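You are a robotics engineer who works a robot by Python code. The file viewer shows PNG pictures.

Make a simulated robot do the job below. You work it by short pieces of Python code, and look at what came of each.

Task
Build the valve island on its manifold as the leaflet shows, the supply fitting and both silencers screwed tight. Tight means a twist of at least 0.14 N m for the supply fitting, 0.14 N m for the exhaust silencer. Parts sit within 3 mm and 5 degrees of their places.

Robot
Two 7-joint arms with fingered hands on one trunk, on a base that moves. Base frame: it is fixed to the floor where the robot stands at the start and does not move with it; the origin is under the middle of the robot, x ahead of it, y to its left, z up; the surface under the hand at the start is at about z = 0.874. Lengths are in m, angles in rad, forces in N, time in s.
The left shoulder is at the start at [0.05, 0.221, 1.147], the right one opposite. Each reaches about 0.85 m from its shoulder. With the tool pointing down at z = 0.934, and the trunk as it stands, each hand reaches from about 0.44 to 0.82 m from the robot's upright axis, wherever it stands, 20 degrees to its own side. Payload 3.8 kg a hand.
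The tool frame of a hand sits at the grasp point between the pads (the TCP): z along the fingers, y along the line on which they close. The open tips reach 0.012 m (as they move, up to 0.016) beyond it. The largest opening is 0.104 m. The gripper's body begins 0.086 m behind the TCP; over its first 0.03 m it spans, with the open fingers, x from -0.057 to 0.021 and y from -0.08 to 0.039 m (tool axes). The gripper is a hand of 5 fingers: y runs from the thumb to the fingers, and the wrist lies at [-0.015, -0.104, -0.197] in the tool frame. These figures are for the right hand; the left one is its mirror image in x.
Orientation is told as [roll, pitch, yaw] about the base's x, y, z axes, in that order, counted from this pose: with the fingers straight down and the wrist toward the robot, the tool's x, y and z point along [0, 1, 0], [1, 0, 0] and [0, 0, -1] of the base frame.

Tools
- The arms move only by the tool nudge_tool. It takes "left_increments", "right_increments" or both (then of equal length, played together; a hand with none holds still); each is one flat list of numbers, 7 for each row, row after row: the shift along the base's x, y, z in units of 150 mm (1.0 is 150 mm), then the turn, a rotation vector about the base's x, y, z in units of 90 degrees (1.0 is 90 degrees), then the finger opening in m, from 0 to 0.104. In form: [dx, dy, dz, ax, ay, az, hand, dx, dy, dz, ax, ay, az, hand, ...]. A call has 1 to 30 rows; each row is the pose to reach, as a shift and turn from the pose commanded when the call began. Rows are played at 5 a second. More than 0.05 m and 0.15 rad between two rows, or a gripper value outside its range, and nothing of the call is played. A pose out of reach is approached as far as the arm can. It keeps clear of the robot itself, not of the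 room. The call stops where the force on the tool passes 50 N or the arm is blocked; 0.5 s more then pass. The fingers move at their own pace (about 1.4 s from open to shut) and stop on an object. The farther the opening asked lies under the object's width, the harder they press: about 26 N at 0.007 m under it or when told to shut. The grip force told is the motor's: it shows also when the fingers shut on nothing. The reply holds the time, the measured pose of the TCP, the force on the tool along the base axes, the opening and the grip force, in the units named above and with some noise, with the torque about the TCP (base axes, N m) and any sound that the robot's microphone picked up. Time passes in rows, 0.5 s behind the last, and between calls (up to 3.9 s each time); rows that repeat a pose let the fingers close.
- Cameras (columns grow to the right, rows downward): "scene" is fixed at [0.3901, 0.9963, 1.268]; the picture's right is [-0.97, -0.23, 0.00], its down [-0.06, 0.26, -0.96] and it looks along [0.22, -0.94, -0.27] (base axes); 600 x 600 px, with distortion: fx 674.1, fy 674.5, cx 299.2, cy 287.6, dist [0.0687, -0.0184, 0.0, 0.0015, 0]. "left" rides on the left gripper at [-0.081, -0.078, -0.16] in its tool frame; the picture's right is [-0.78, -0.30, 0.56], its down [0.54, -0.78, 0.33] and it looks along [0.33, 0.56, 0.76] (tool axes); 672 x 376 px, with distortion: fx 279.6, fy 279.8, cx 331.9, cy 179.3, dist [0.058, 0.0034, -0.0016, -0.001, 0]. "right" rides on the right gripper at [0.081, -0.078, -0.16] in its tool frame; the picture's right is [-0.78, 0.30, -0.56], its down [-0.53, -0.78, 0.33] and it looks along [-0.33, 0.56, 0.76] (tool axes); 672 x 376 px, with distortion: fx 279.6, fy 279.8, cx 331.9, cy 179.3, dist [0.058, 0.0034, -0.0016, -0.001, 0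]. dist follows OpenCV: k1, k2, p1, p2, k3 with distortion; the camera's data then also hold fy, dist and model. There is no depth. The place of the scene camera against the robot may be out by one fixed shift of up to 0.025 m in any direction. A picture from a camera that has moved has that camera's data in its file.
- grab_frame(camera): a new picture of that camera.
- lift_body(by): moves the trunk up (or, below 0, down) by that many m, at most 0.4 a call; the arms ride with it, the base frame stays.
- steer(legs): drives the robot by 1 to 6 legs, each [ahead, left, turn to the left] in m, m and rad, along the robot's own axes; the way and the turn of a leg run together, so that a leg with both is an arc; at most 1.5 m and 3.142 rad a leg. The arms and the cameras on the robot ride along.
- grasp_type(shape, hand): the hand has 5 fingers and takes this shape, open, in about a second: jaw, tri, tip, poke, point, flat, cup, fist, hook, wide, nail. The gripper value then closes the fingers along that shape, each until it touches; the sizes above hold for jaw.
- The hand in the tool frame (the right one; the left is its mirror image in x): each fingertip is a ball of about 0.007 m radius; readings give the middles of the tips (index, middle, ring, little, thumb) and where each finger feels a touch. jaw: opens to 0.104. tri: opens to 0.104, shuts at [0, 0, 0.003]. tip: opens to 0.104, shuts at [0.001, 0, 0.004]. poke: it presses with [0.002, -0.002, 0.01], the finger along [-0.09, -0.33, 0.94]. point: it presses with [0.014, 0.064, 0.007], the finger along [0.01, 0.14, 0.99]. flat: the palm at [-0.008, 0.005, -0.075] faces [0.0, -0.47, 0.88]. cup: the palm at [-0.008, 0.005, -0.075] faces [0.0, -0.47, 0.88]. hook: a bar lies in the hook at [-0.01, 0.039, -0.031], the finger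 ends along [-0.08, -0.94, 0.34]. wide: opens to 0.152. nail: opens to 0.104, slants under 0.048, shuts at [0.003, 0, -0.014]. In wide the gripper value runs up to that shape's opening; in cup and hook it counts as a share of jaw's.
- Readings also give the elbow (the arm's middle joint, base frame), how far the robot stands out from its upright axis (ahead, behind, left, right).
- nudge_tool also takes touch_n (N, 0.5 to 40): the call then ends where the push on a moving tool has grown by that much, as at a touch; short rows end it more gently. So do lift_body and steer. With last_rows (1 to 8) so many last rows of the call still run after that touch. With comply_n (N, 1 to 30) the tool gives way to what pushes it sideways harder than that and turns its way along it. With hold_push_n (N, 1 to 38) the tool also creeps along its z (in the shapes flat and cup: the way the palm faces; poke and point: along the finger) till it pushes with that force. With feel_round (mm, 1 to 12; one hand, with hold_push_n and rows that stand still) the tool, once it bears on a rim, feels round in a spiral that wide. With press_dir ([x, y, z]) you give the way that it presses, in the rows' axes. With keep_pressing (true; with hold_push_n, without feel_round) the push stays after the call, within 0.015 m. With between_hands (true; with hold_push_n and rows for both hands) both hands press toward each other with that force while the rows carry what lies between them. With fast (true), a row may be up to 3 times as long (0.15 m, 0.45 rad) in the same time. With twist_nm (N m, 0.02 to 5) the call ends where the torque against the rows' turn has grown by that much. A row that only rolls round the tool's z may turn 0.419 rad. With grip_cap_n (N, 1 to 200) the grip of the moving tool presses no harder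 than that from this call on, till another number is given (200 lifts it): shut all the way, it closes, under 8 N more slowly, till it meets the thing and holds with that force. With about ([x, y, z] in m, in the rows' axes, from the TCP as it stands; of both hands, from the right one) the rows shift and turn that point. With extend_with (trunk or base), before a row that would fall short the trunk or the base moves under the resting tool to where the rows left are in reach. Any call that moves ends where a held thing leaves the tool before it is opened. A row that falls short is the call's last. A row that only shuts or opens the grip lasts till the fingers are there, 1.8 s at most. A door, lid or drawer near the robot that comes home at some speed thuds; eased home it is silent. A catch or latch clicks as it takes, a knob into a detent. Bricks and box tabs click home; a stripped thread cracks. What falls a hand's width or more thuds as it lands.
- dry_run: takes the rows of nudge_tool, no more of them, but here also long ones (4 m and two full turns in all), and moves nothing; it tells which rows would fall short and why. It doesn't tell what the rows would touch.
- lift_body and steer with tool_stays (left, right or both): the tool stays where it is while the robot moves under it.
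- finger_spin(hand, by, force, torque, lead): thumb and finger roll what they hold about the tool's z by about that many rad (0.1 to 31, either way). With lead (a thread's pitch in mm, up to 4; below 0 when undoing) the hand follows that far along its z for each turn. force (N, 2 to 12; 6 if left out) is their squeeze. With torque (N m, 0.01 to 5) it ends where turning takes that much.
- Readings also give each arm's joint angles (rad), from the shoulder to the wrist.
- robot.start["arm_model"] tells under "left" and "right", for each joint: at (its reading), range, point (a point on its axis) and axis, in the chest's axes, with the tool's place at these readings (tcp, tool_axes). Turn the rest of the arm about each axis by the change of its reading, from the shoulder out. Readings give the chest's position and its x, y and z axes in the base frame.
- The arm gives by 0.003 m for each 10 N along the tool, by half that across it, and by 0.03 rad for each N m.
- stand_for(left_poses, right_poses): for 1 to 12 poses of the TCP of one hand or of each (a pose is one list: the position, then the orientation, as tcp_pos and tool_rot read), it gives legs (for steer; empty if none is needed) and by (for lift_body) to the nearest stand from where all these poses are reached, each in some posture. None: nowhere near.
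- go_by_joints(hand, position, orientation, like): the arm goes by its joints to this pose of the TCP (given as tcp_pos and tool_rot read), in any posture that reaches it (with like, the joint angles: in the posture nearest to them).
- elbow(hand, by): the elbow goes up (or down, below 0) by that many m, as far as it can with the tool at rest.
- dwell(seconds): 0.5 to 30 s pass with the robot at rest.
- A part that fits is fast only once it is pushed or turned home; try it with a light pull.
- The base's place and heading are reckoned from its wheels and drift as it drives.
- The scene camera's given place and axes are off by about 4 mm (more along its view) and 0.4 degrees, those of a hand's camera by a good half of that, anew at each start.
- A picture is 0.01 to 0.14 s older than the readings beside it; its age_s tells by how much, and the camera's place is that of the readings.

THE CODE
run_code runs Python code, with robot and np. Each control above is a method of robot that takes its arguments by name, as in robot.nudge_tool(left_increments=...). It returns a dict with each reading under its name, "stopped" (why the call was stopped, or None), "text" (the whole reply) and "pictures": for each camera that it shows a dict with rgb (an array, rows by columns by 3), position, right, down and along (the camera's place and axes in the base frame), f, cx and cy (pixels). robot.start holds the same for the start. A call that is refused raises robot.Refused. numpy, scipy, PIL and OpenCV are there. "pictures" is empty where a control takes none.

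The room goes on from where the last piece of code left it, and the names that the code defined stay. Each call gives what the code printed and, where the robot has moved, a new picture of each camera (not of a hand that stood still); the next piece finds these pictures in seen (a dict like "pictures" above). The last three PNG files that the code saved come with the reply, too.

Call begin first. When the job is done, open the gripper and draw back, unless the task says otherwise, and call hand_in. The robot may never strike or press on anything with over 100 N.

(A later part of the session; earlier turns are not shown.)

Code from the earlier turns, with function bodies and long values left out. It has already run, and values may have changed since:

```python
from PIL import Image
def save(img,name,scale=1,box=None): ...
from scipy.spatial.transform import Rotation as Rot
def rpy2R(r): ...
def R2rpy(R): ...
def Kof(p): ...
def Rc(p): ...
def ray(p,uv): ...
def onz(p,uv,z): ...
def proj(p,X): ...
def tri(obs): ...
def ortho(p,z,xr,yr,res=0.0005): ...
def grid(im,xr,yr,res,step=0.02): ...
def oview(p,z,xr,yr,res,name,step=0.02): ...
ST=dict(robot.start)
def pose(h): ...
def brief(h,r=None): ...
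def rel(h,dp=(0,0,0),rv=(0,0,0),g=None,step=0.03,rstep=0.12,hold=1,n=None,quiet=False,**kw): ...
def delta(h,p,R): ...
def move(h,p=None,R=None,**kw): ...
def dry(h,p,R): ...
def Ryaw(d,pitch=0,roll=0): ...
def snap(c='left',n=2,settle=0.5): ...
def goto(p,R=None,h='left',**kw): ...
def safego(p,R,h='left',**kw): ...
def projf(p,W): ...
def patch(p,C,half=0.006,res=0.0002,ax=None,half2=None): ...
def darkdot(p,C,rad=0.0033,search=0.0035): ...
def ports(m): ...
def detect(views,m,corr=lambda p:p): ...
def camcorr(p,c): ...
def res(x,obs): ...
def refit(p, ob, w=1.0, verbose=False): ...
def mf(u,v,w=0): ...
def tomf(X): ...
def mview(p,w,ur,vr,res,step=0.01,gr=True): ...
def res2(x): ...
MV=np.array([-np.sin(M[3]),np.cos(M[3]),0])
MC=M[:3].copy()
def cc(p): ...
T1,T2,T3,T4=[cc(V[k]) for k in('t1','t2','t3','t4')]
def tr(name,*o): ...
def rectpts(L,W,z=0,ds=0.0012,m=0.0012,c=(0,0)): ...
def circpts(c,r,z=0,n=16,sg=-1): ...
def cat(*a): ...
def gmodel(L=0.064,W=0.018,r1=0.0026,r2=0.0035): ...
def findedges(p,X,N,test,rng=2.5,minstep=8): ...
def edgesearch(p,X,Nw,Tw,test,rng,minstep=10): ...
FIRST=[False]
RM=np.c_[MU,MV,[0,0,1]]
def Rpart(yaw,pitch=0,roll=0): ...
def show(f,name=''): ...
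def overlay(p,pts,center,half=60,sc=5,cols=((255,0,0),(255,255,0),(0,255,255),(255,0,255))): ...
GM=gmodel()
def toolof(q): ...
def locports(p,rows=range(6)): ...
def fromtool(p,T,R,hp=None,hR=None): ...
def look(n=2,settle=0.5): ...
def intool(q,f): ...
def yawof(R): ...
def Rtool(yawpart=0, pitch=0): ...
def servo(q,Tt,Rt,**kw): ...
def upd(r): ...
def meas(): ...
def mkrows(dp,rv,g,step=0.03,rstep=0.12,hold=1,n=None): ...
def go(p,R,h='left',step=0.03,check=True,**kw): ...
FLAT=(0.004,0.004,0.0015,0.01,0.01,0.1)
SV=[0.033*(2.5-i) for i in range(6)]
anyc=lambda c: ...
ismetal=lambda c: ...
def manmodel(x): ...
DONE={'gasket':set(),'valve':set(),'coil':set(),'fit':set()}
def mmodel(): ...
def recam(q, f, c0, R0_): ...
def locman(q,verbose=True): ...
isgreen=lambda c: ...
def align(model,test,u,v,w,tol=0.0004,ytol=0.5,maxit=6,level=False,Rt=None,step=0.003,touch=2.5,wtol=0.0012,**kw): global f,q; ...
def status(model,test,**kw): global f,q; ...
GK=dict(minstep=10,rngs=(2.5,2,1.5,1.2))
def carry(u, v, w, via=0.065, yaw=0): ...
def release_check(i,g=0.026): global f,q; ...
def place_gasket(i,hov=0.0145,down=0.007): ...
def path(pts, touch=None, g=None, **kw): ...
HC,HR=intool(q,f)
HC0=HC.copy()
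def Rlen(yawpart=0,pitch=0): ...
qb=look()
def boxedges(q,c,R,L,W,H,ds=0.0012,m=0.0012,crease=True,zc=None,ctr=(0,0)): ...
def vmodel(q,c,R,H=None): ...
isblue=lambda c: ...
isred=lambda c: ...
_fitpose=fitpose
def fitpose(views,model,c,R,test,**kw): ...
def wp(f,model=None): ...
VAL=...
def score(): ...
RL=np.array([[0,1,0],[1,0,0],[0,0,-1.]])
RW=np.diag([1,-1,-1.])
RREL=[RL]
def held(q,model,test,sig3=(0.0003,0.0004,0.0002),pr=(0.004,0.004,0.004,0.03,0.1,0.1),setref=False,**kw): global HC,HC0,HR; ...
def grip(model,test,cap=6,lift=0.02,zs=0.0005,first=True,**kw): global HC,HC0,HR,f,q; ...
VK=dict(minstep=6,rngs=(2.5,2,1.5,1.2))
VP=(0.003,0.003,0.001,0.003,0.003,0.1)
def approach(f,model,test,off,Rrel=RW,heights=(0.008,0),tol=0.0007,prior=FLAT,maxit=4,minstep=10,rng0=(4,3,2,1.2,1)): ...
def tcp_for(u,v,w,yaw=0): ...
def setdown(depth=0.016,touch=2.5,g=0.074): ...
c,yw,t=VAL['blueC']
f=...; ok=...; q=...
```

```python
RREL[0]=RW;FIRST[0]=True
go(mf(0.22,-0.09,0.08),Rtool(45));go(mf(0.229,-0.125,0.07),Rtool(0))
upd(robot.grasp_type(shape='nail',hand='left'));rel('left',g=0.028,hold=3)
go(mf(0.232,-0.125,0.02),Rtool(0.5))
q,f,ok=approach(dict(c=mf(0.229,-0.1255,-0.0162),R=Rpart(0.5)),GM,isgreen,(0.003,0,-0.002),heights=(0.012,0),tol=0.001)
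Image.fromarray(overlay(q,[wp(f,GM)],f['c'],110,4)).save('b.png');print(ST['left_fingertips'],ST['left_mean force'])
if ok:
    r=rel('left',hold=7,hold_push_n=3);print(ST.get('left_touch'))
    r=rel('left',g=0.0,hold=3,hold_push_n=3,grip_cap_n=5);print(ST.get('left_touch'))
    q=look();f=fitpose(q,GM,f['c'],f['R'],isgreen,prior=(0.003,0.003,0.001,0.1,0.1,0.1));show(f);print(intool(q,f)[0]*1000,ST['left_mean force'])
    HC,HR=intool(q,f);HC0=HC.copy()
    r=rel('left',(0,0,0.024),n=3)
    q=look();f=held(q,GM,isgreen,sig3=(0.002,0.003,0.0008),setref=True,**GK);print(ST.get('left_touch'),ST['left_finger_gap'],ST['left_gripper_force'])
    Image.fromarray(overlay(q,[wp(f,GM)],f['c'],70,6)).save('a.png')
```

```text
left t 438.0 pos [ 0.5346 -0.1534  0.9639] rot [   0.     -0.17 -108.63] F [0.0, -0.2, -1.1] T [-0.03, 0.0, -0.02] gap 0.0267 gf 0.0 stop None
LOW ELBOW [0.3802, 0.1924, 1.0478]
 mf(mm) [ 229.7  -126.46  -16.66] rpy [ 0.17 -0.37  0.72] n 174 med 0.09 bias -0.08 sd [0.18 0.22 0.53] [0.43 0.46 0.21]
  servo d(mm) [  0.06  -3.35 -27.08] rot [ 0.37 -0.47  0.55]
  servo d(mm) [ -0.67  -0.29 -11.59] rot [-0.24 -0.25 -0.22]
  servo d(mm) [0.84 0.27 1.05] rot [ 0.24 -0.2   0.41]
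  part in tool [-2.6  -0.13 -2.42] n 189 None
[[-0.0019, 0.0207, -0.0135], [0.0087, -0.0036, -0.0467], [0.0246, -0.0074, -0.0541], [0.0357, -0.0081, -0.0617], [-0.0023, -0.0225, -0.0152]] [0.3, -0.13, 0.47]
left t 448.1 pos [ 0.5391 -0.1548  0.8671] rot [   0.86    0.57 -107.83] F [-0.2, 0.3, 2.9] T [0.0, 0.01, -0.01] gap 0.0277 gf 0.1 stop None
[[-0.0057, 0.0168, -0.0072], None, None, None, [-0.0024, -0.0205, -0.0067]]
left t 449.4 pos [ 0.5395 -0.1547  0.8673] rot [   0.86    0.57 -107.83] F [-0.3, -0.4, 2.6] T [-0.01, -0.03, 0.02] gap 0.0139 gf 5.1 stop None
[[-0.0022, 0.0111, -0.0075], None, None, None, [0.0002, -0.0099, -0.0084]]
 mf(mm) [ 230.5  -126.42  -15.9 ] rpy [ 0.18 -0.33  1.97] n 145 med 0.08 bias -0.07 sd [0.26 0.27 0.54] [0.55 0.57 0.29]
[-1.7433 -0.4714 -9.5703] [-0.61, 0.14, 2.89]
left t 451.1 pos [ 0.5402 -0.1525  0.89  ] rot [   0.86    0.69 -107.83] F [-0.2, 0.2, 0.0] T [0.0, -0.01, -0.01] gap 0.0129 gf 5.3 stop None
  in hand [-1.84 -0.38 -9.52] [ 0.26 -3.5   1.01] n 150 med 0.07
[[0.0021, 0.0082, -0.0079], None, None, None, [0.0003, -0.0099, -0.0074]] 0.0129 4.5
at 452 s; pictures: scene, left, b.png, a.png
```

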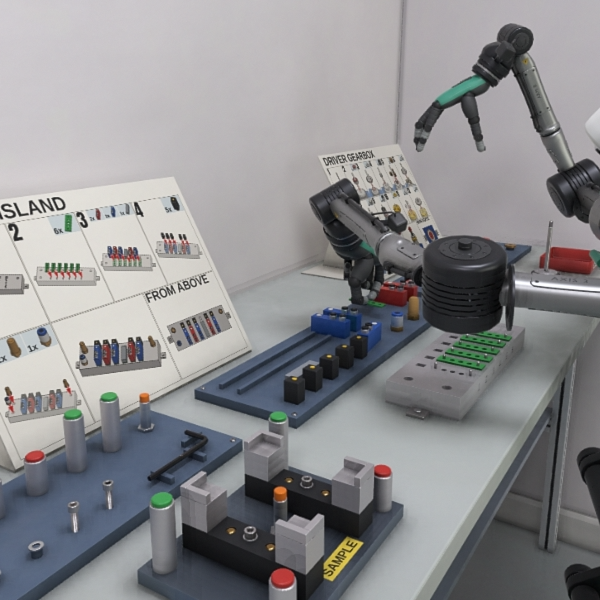

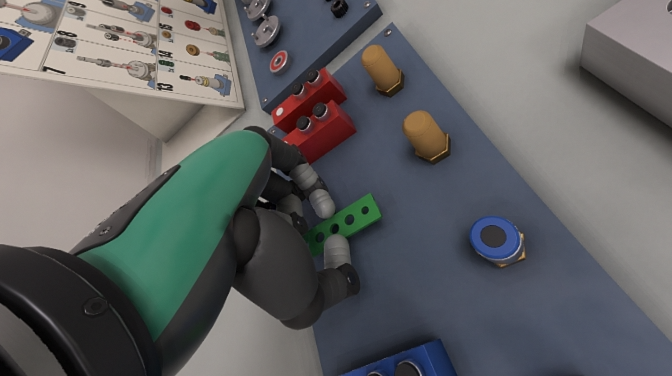

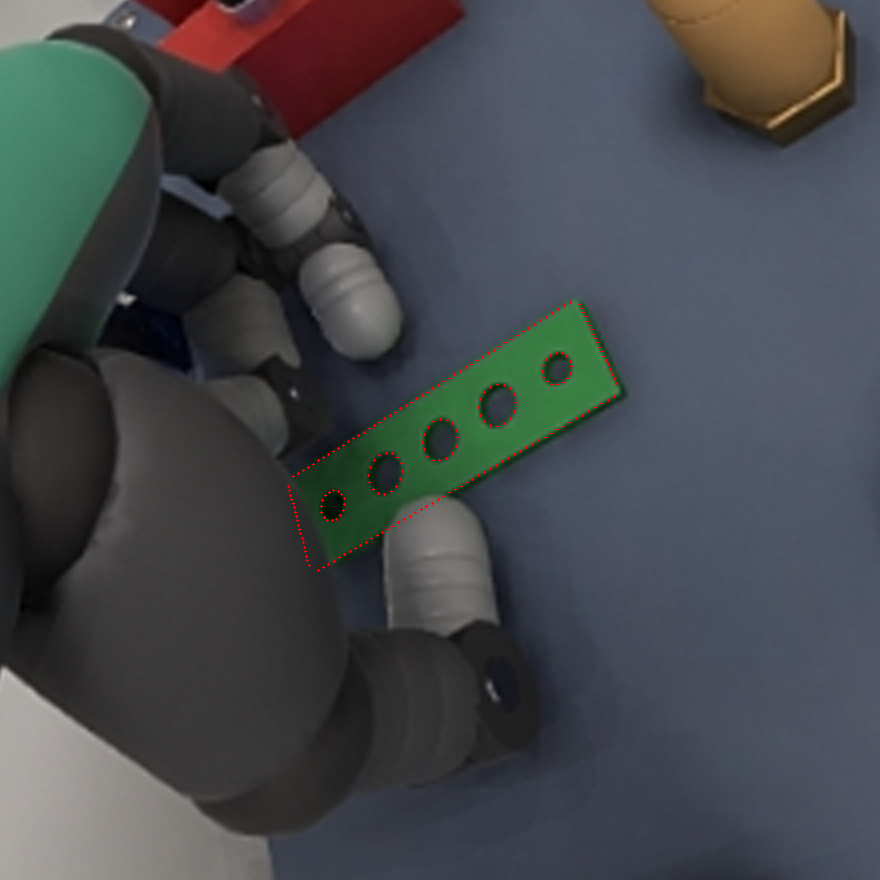

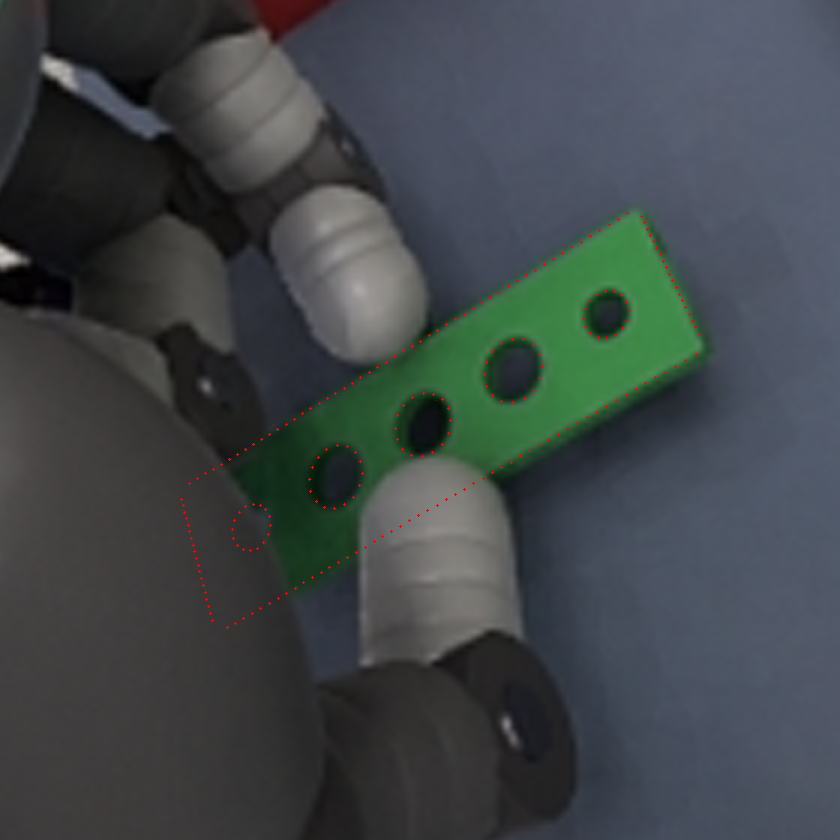

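```python
rel('left',(0,0,0.068),step=0.012,quiet=True)
upd(robot.elbow(hand='left',by=0.05));print(ST['left_elbow'])
carry(0,SV[0],0.026)
print(align(GM,isgreen,0,SV[0],0.0145,tol=0.0005,ytol=0.8,**GK));print(q['man']['sd'][:3]*1000)
Image.fromarray(overlay(q,[wp(f,GM),MC+mmodel()[0]@RM.T],f['c'],140,4)).save('b.png');print(ST['left_elbow'])
```

```text
[0.3707, 0.1895, 1.1192]
  in hand [-2.15 -0.94 -9.55] [-2.12 -8.45  0.18] n 139 med 0.21
   part at [-1.14 84.99 25.95] err [  1.14  -2.49 -11.45] rpy [-2.6  -4.89 -0.7 ] F [0.18, -0.15, 0.15] man n 235 0.17
  in hand [-2.11 -0.9  -9.42] [-2.56 -8.03  0.02] n 147 med 0.15
   part at [-1.35 81.77 16.36] err [ 1.35  0.73 -1.86] rpy [-2.8  -4.52 -0.25] F [-0.01, -0.12, 0.19] man n 221 0.23
  in hand [-2.01 -0.86 -9.37] [-2.5  -8.16  0.05] n 147 med 0.16
   part at [ 0.07 82.21 14.52] err [-0.07  0.29 -0.02] rpy [-2.74 -4.66 -0.2 ] F [0.17, 0.15, -0.12] man n 219 0.25
True
[0.0687 0.0488 0.1775]
[0.2433, 0.4667, 1.0805]
at 465 s; pictures: scene, left, b.png
```

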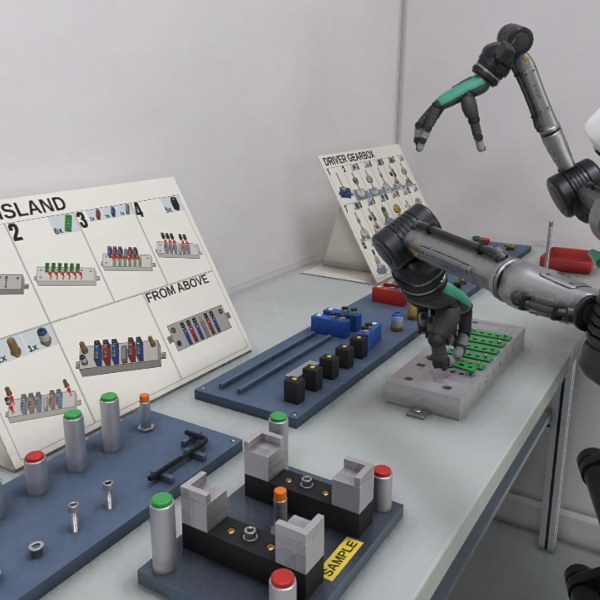

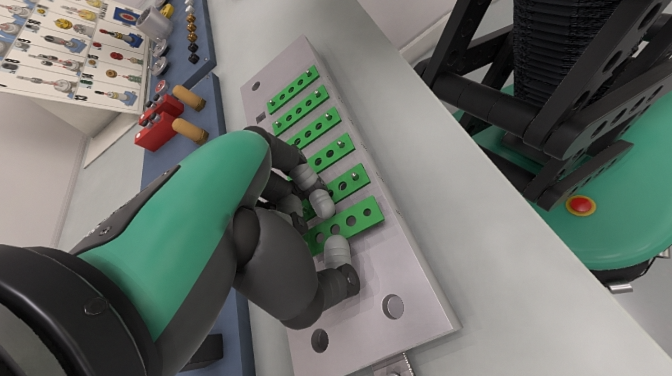

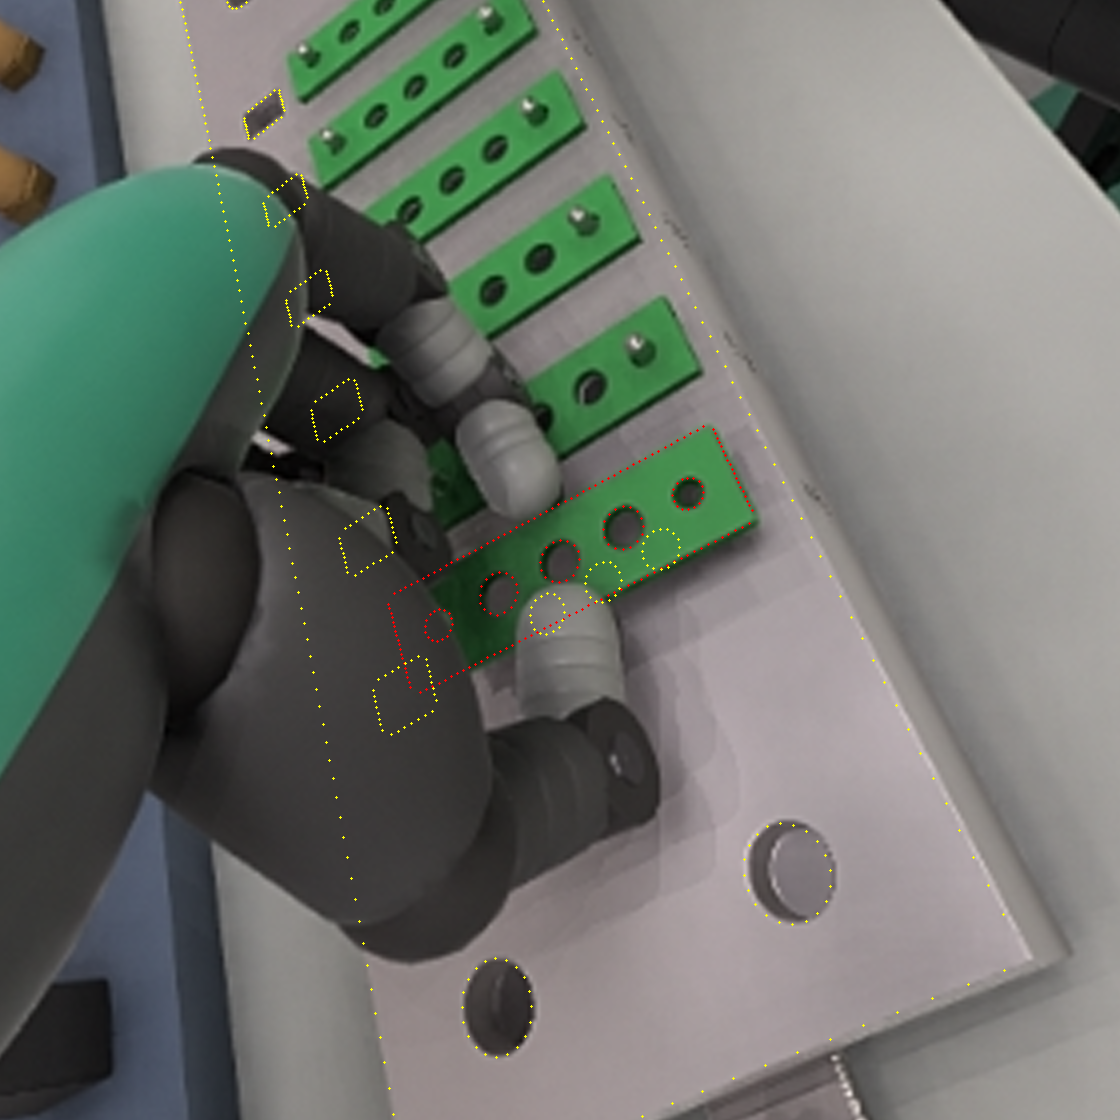

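```python
_locman=locman
def locman(q,verbose=True):
    o=FIRST[0];FIRST[0]=False
    try: return _locman(q,verbose)
    finally: FIRST[0]=o
rel('left',(0,0,0.002),MV*np.radians(4.0),quiet=True)
ok=align(GM,isgreen,0,SV[0],0.014,tol=0.0005,ytol=0.8,**GK)
ims=[]
for k in range(4 if ok else 0):
    c=tomf(f['c']);e=np.clip([-c[0],SV[0]-c[1]],-0.001,0.001)*0.7
    r=path([(e[0],e[1],-0.0005),(e[0],e[1],-0.0015),(e[0],e[1],-0.0025),(e[0],e[1],-0.0025)],touch=1.5);status(GM,isgreen,**GK)
    ims.append(overlay(q,[[mf(u,SV[0],0.009) for u in(-0.024,0.024)]],f['c'],45,4))
    if r['stopped'] or tomf(f['c'])[2]<0.0065: break
if ims: Image.fromarray(np.hstack(ims)).save('a.png')
```

```text
in hand [-2.23 -0.93 -9.5 ] [-2.2  -9.05  0.48] n 151 med 0.11
   part at [ 0.99 82.38 15.26] err [-0.99  0.12 -1.26] rpy [-2.21 -1.54  0.53] F [0.0, 0.18, -0.24] man n 216 0.18
  in hand [-2.26 -0.95 -9.5 ] [-2.34 -9.26  0.66] n 152 med 0.13
   part at [ 0.19 82.79 14.37] err [-0.19 -0.29 -0.37] rpy [-2.36 -1.78  0.22] F [0.12, 0.29, -0.55] man n 223 0.19
  in hand [-2.26 -0.9  -9.53] [-2.08 -9.32  0.61] n 153 med 0.16
   part at [ 0.59 82.76 11.57] rpy [-2.11 -1.8   0.16] tcp [ 1.57 81.83  1.82] F [0.28, 0.0, -0.26] [[0.0008, 0.0084, -0.0078], None, None, None, [0.0005, -0.0103, -0.0066]]
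   stopped in row 4 (left hand): the force on the tool changed by as much as was asked; the c
  in hand [-2.09 -0.77 -9.49] [-2.39 -8.5   0.24] n 153 med 0.17
   part at [-0.25 82.06  8.67] rpy [-2.49 -0.96 -0.23] tcp [ 0.57 81.26 -1.01] F [0.05, -0.06, -0.44] [[0.0005, 0.0078, -0.0084], None, None, None, [0.0001, -0.0106, -0.0071]]
at 472 s; pictures: scene, left, a.png
```

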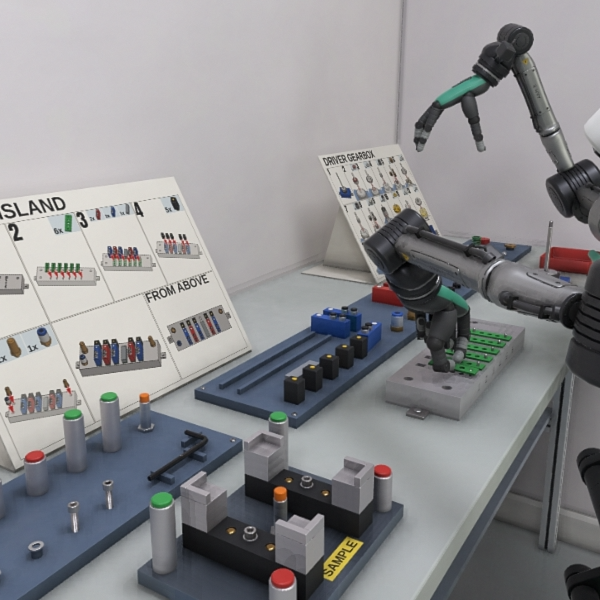

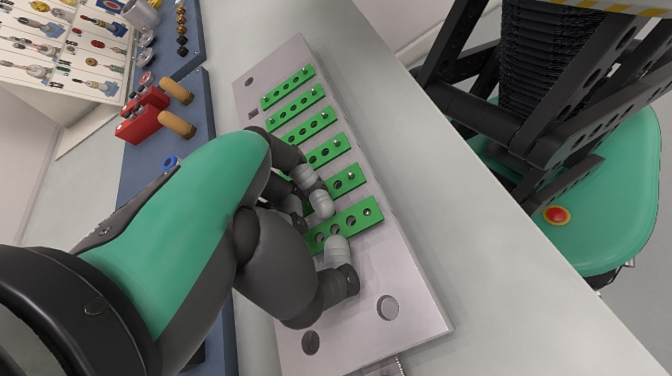

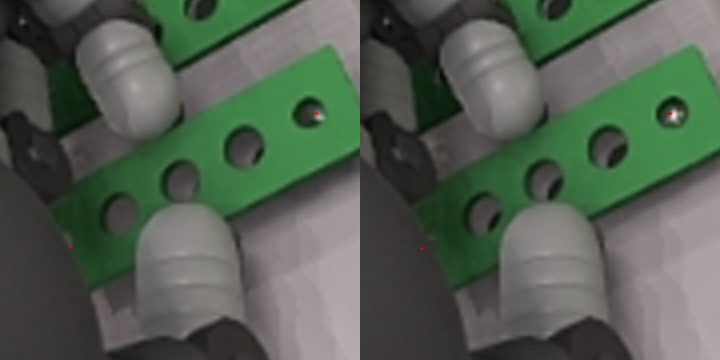

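```python
r=path([(0,0.0002,-0.001),(0,0.0002,-0.002),(0,0.0002,-0.002)],touch=2.5);status(GM,isgreen,**GK)
print(release_check(0,g=0.028))
rel('left',(0,0,0.04),quiet=True)
upd(robot.grasp_type(shape='tip',hand='left'));rel('left',g=0.074,hold=2,quiet=True)
DONE['gasket']=set(range(6))
go(mf(0.05,0.07,0.07),Rtool(0));qa=locman(look())
go(mf(0.07,0.07,0.08),Rtool(45));go(mf(0.08,0.08,0.075),Rtool(75));qb=locman(look())
for i in range(6):
    f=_fitpose([qa,qb],GM,mf(0,SV[i],0.0025),Rpart(0),isgreen,prior=(0.002,0.002,0.003,0.05,0.1,0.05),**GK);show(f,'st%d'%(i+1))
Image.fromarray(np.vstack([mview(q_,0.0025,(-0.045,0.06),(-0.11,0.11),0.0002,0.02) for q_ in(qa,qb)])).save('a.png')
```

```text
in hand [-2.11 -0.8  -9.53] [-1.65 -8.87  0.4 ] n 154 med 0.16
   part at [-0.47 81.91  6.42] rpy [-1.77 -1.35 -0.06] tcp [ 0.37 81.08 -3.3 ] F [0.68, 0.68, 0.12] [[0.0012, 0.0077, -0.0073], None, None, None, [0.001, -0.01, -0.0065]]
placed mf(mm) [-0.74 82.58  4.37] rpy [ 2.33  0.69 -0.06] n 183 med 0.14 bias -0.09 sd [0.13 0.22 0.54] [0.52 0.48 0.22]
False
  man: shift [-0.09  0.49 -0.53] [0.03 0.07 0.04] n 437 med 0.11 sd [0.02 0.03 0.08]
  man: shift [ 0.24 -0.23  0.38] [0.12 0.21 0.07] n 308 med 0.14 sd [0.03 0.03 0.13]
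st1 mf(mm) [-0.42 82.14  3.61] rpy [-0.75 -0.39  0.28] n 381 med 0.36 bias -0.33 sd [0.03 0.02 0.06] [0.42 0.21 0.06]
st2 mf(mm) [ 0.34 48.95  2.87] rpy [ 2.65 -0.06 -0.1 ] n 440 med 0.12 bias -0.06 sd [0.02 0.02 0.06] [0.38 0.17 0.05]
st3 mf(mm) [-0.27 16.24  3.09] rpy [ 1.04 -0.1  -0.34] n 442 med 0.13 bias -0.11 sd [0.02 0.02 0.06] [0.38 0.18 0.06]
st4 mf(mm) [ -0.29 -17.07   2.96] rpy [ 0.57 -0.47  0.05] n 441 med 0.14 bias -0.12 sd [0.02 0.03 0.07] [0.37 0.21 0.09]
st5 mf(mm) [  0.35 -50.08   2.85] rpy [ 0.75 -0.19 -0.01] n 382 med 0.14 bias -0.12 sd [0.03 0.04 0.07] [0.32 0.22 0.11]
st6 mf(mm) [ -0.04 -82.97   2.94] rpy [ 0.58 -0.2   0.08] n 307 med 0.08 bias -0.04 sd [0.03 0.09 0.11] [0.3  0.28 0.24]
at 488 s; pictures: scene, left, b.png, a.png
```

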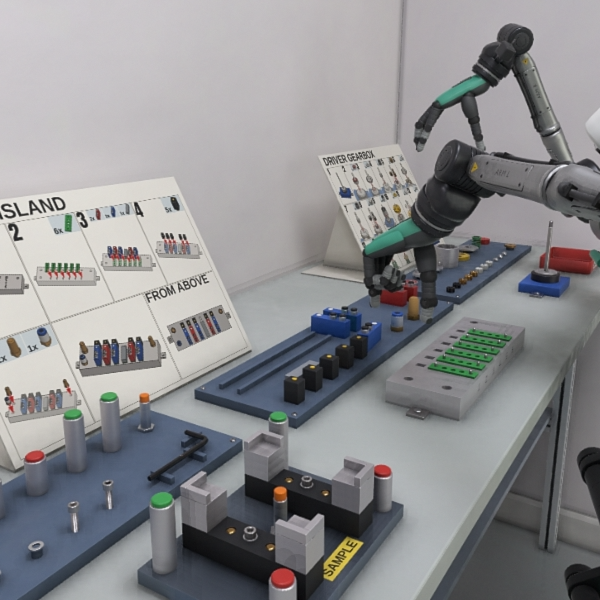

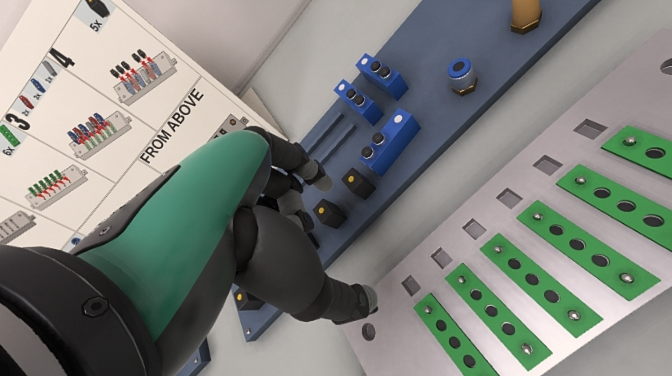

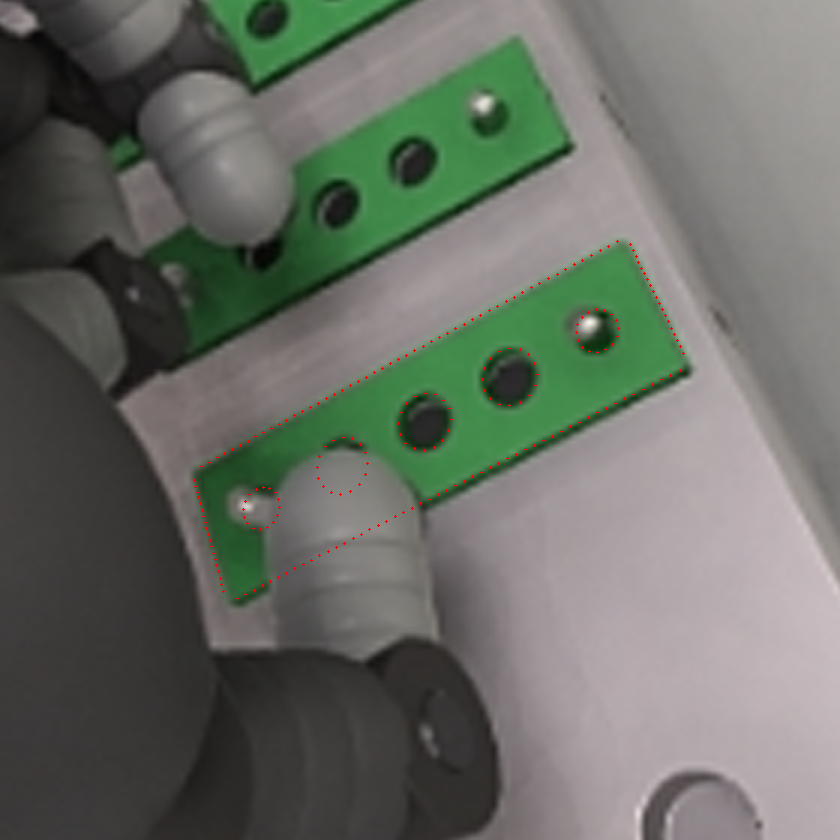

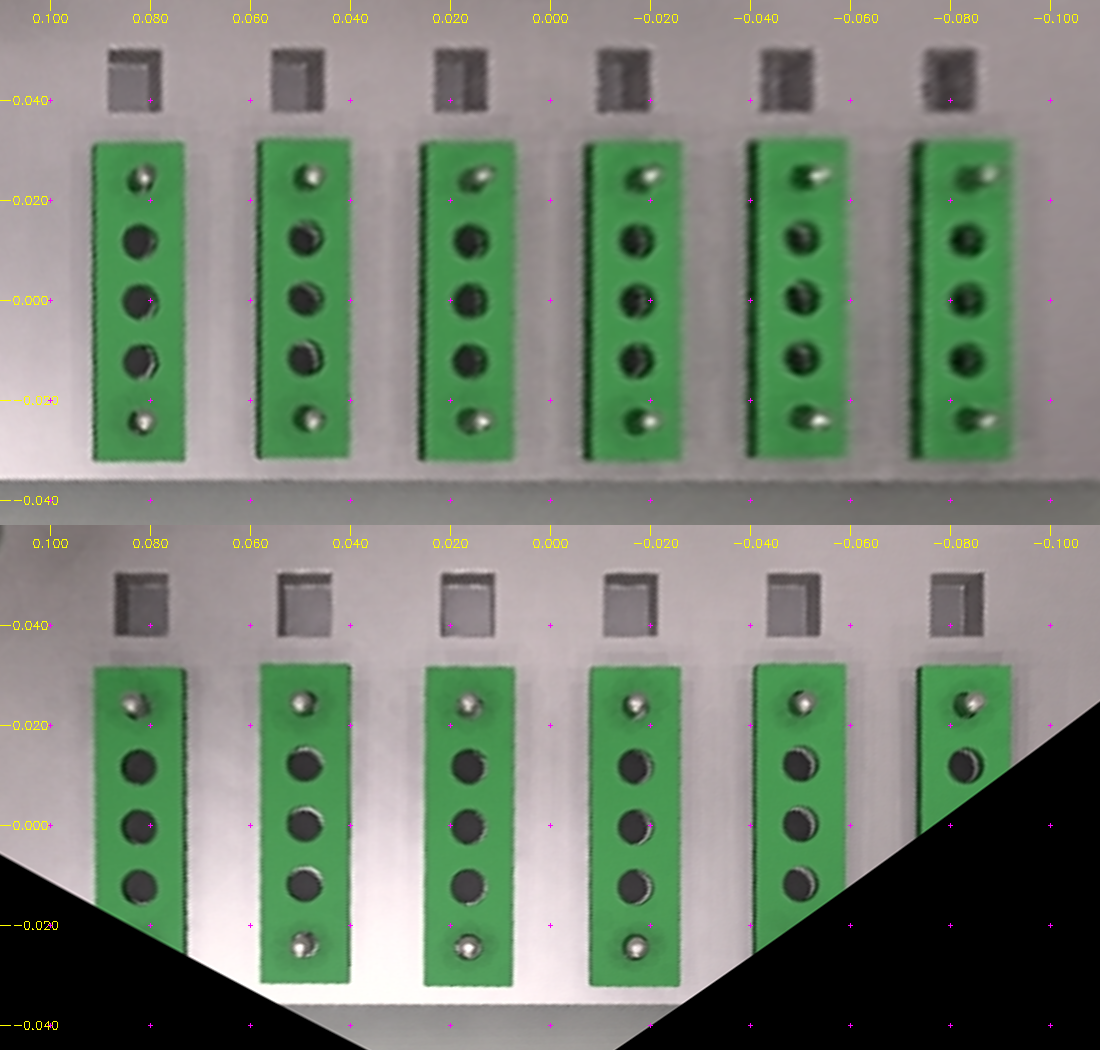

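```python
FIRST[0]=False
go(mf(0.14,0.12,0.08),Rtool(30));go(mf(0.20,0.15,0.07),Rtool(0));qa=look()
go(mf(0.183,0.177,0.045),Rtool(0));qb=look();print(ST['left_elbow'])
BH=0.012
def bmodel(q,c,R): return boxedges(q,c,R,0.064,0.018,BH)
isgrey=lambda c:(c.min(1)>45)&(c[:,2]<1.2*c[:,0])&(c[:,0]<1.2*c[:,2])
for BH in(0.010,0.011,0.012,0.013,0.014):
    for p in(qa,qb,T4):
        f=fitpose(p,bmodel,mf(0.1815,0.1745,-0.019+BH),Rpart(-90),isgrey,prior=(0.004,0.004,0.002,0.003,0.003,0.1),rngs=(5,4,3,2,1.2,1),minstep=6);show(f,'%.3f'%BH)
BH=0.012;ims=[]
for p in(qa,qb):
    f=fitpose(p,bmodel,mf(0.1815,0.1745,-0.019+BH),Rpart(-90),isgrey,prior=(0.004,0.004,0.002,0.003,0.003,0.1),rngs=(5,4,3,2,1.2,1),minstep=6);ims.append(overlay(p,[wp(f)],f['c'],90,4))
Image.fromarray(np.hstack(ims)).save('a.png')
```

```text
[0.3336, 0.3679, 1.0934]
0.010 mf(mm) [179.81 172.27  -4.84] rpy [ -0.15  -0.11 -90.5 ] n 197 med 0.10 bias 0.00 sd [0.11 0.13 0.5 ] [0.17 0.17 0.09]
0.010 mf(mm) [180.27 172.01  -4.62] rpy [ -0.12  -0.02 -90.43] n 174 med 0.08 bias -0.01 sd [0.2  0.2  0.55] [0.17 0.16 0.1 ]
0.010 mf(mm) [179.52 173.35  -5.22] rpy [  0.29  -0.01 -90.45] n 198 med 0.07 bias 0.02 sd [0.03 0.03 0.36] [0.14 0.17 0.05]
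0.011 mf(mm) [179.78 172.3   -4.76] rpy [ -0.26  -0.08 -90.48] n 208 med 0.11 bias 0.02 sd [0.1  0.13 0.49] [0.17 0.17 0.09]
0.011 mf(mm) [180.21 172.04  -4.53] rpy [ -0.24   0.01 -90.44] n 191 med 0.09 bias 0.01 sd [0.19 0.2  0.54] [0.16 0.16 0.1 ]
0.011 mf(mm) [179.52 173.35  -5.12] rpy [  0.32  -0.01 -90.45] n 200 med 0.07 bias 0.01 sd [0.03 0.03 0.36] [0.13 0.17 0.05]
0.012 mf(mm) [179.71 172.37  -4.52] rpy [ -0.34  -0.02 -90.44] n 204 med 0.10 bias 0.01 sd [0.1  0.13 0.49] [0.16 0.17 0.09]
0.012 mf(mm) [180.19 172.05  -4.47] rpy [ -0.28   0.03 -90.41] n 195 med 0.09 bias 0.02 sd [0.19 0.2  0.54] [0.15 0.16 0.1 ]
0.012 mf(mm) [179.52 173.35  -5.06] rpy [  0.35  -0.01 -90.45] n 202 med 0.07 bias 0.00 sd [0.03 0.03 0.36] [0.13 0.17 0.05]
0.013 mf(mm) [179.7  172.39  -4.41] rpy [ -0.22  -0.04 -90.46] n 198 med 0.08 bias -0.01 sd [0.1  0.12 0.47] [0.14 0.16 0.08]
0.013 mf(mm) [180.16 172.13  -4.3 ] rpy [ -0.06  -0.01 -90.45] n 198 med 0.08 bias -0.04 sd [0.2  0.2  0.54] [0.14 0.16 0.09]
0.013 mf(mm) [179.51 173.35  -5.04] rpy [  0.4   -0.   -90.45] n 202 med 0.07 bias 0.00 sd [0.03 0.03 0.35] [0.12 0.17 0.05]
0.014 mf(mm) [179.69 172.41  -4.28] rpy [  0.01  -0.08 -90.49] n 197 med 0.08 bias -0.06 sd [0.1  0.12 0.47] [0.14 0.16 0.08]
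0.014 mf(mm) [180.09 172.26  -3.98] rpy [  0.25  -0.01 -90.46] n 201 med 0.14 bias -0.11 sd [0.19 0.2  0.53] [0.15 0.16 0.09]
0.014 mf(mm) [179.51 173.36  -4.98] rpy [  0.42  -0.   -90.43] n 204 med 0.07 bias -0.00 sd [0.03 0.03 0.36] [0.12 0.17 0.04]
at 495 s; pictures: scene, left, a.png
```

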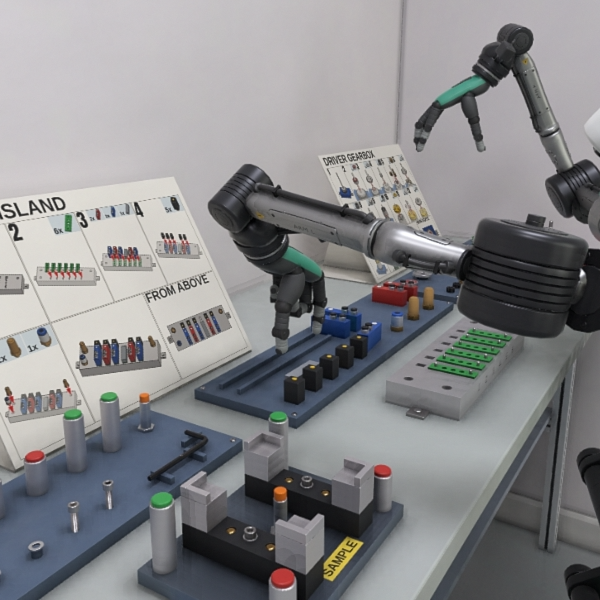

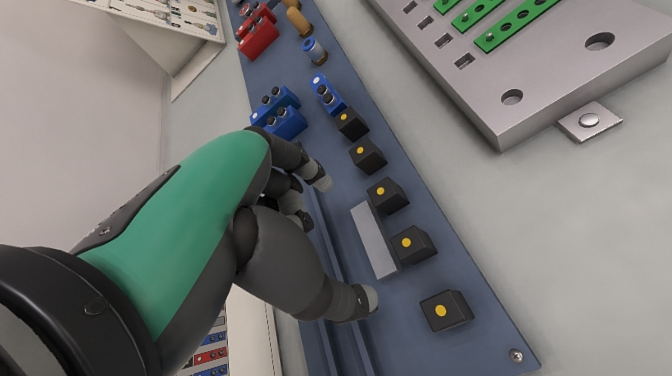

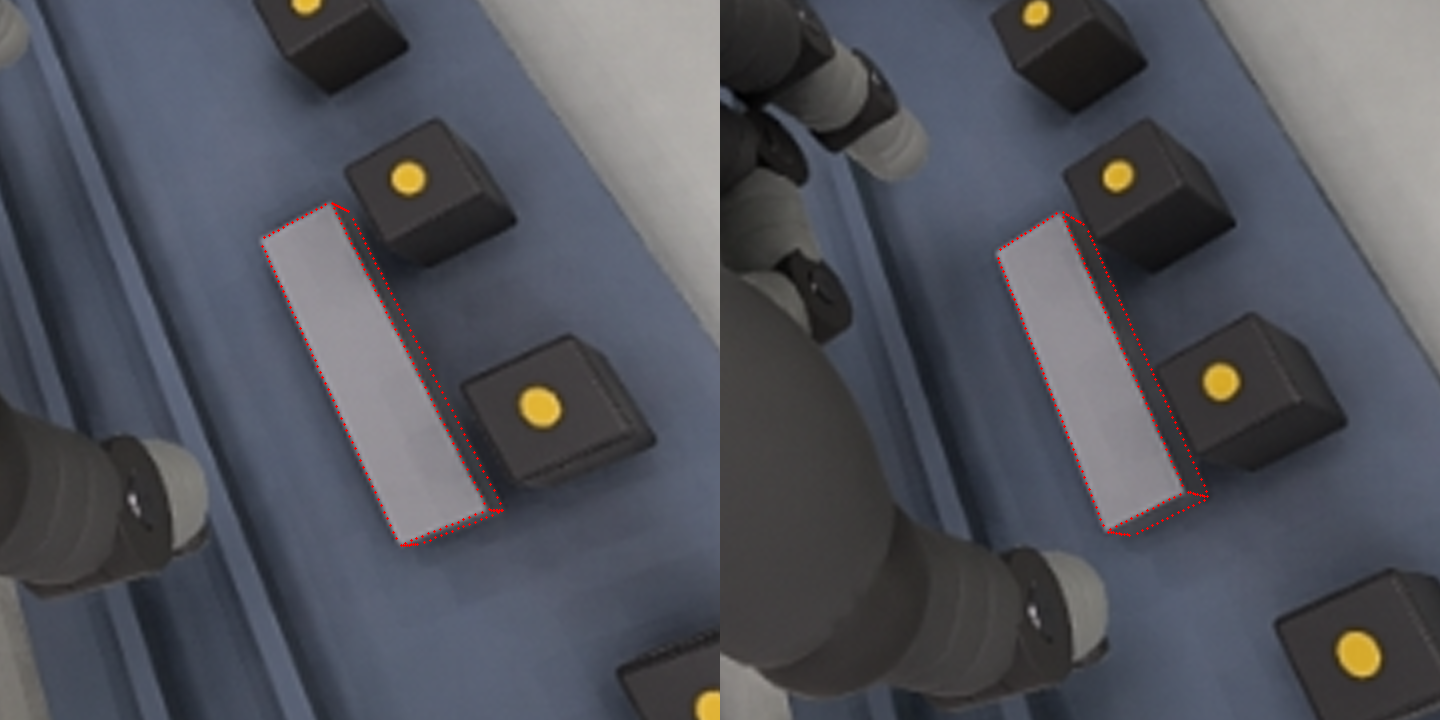

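```python
BH=0.0138;RREL[0]=RL
q,f,ok=approach(dict(c=mf(0.180,0.1725,-0.0047),R=Rpart(-90.45)),bmodel,isgrey,(0.001,0.0003,-0.0008),Rrel=RL,heights=(0.018,0),prior=VP,minstep=6,tol=0.0008)
Image.fromarray(overlay(q,[wp(f)],f['c'],110,4)).save('b.png');print(ST['left_fingertips'])
if ok: grip(bmodel,isgrey,cap=9,lift=0.04,first=False,**VK)
```

```text
mf(mm) [180.35 171.97  -4.72] rpy [  0.19  -0.08 -90.58] n 211 med 0.09 bias -0.06 sd [0.16 0.17 0.46] [0.14 0.15 0.09]
  servo d(mm) [ -1.29  -6.38 -32.28] rot [-0.21 -0.24 -0.35]
  servo d(mm) [ -0.63   0.42 -18.06] rot [ 0.09 -0.22  0.08]
  part in tool [-0.35 -1.69 -0.63] n 158 None
[[-0.0001, 0.0435, 0.0034], [0.0095, -0.004, -0.0463], [0.0247, -0.0067, -0.0547], [0.036, -0.0076, -0.0606], [0.0006, -0.0439, 0.0032]]
left t 502.4 pos [0.5856 0.1449 0.8871] rot [   0.52    0.06 -109.43] F [-0.2, 0.1, 0.3] T [-0.03, 0.02, -0.01] gap 0.0594 gf 9.3 stop None
  touch [[-0.0005, 0.0316, 0.0044], None, None, None, [-0.0001, -0.0323, 0.0029]]
  in hand [-0.29 -0.77 -0.41] [ 0.07 -0.21 -0.4 ] n 156 med 0.08
  in hand [-0.26 -0.76 -0.36] [ 0.06 -0.34 -0.46] n 156 med 0.08
  F [0.42, 0.4, -0.02] 0.0592 8.6
left t 505.4 pos [0.5864 0.1447 0.9274] rot [   0.52    0.06 -109.43] F [-0.1, 0.8, -1.8] T [-0.02, -0.01, -0.01] gap 0.0592 gf 9.1 stop None
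  in hand [-0.45 -0.78 -0.52] [ 0.86  0.19 -0.21] n 202 med 0.08
  touch [[0.0006, 0.0308, 0.0038], None, None, None, [0.0002, -0.0329, 0.003]] 0.0592 [0.03, -0.52, -0.38]
at 506 s; pictures: scene, left, b.png, a.png
```

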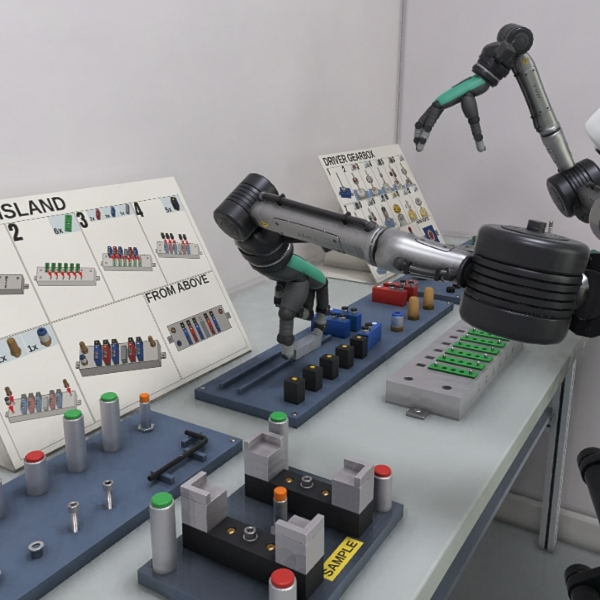

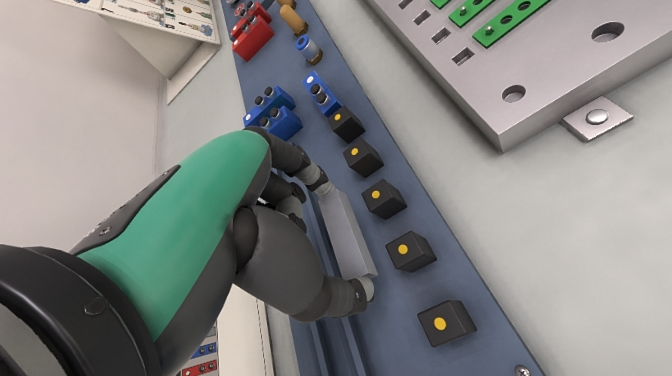

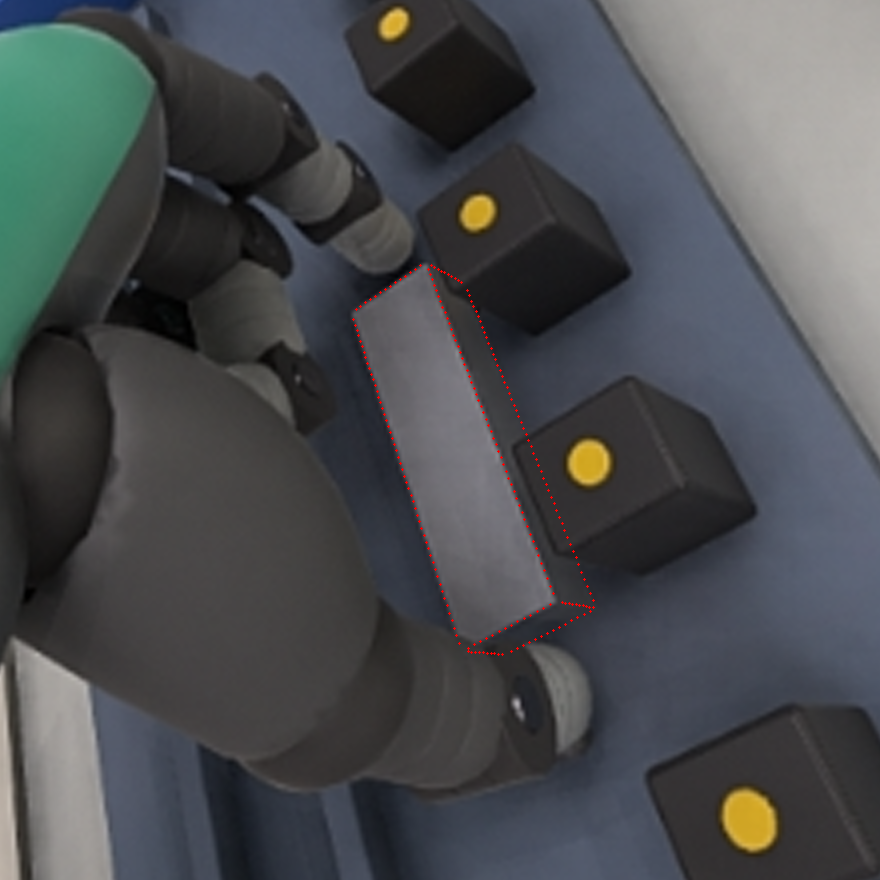

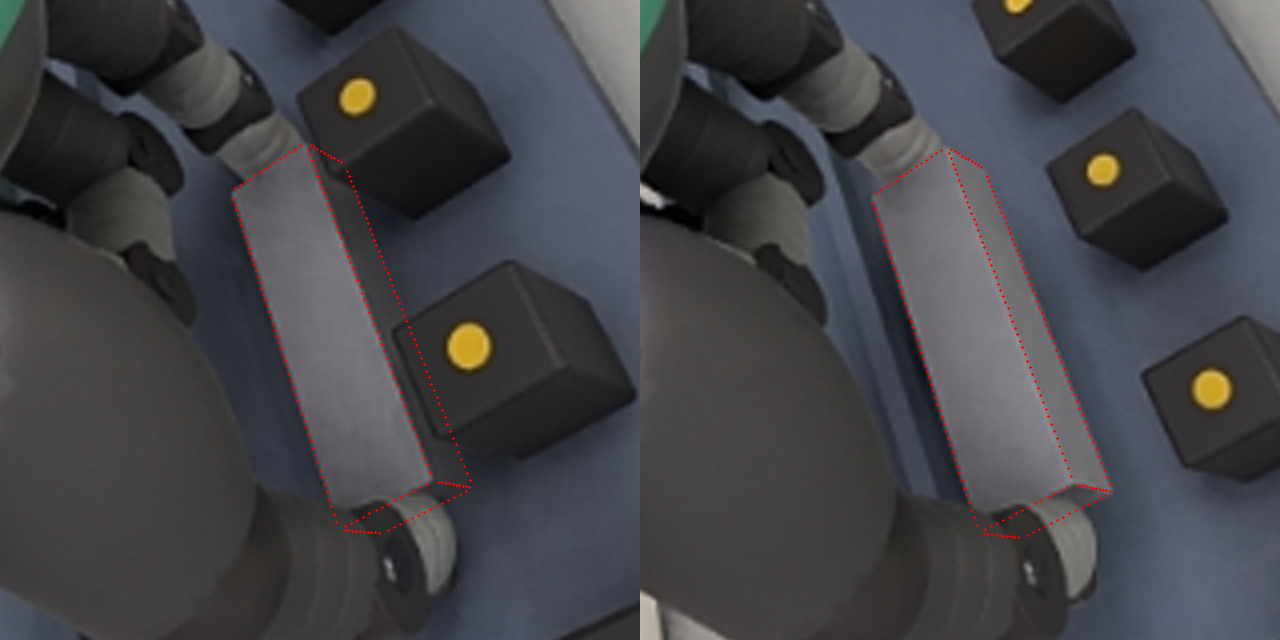

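```python
rel('left',(0,0,0.04),step=0.012,quiet=True)
go(mf(0.15,0.05,0.08),Rtool(20),step=0.02)
r=upd(robot.steer(legs=[[-0.08,0,0]]));print(r['stopped'],ST['robot x, y, heading'],tomf(ST['left_tcp_pos']))
q=look();Pm,Nm=mmodel()
fm=fitpose(q,(Pm,Nm),MC,RM,ismetal,prior=(0.005,0.005,0.001,0.002,0.002,0.02),rngs=(8,6,4,2.5,1.5,1),minstep=7);show(fm,'manifold')
Image.fromarray(overlay(q,[wp(fm)],MC,180,3)).save('a.png')
for c in[(0,SV[0],0.025),(0,SV[0],0.08),(0,SV[3],0.012),(0,SV[5],0.025),(0,SV[5],0.08),(0.236,0,0.005),(0.22,-0.25,0.005),(0.22,-0.25,0.07)]:
    print(c,dry('left',mf(*c),Rlen(0))['text'].split('left fingertips')[0].strip())
```

```text
None [-0.0774, 0.0001, -0.005] [0.0755 0.0228 0.0788]
manifold mf(mm) [ 1.25  0.36 -0.54] rpy [0.01 0.12 0.02] n 358 med 0.13 bias 0.02 sd [0.02 0.04 0.11] [0.04 0.09 0.02]
(0, 0.0825, 0.025) every row is in reach
(0, 0.0825, 0.08) every row is in reach
(0, -0.0165, 0.012) every row is in reach
(0, -0.0825, 0.025) every row is in reach
(0, -0.0825, 0.08) every row is in reach
(0.236, 0, 0.005) every row is in reach
(0.22, -0.25, 0.005) every row is in reach
(0.22, -0.25, 0.07) every row is in reach
at 512 s; pictures: scene, right, left, a.png
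```

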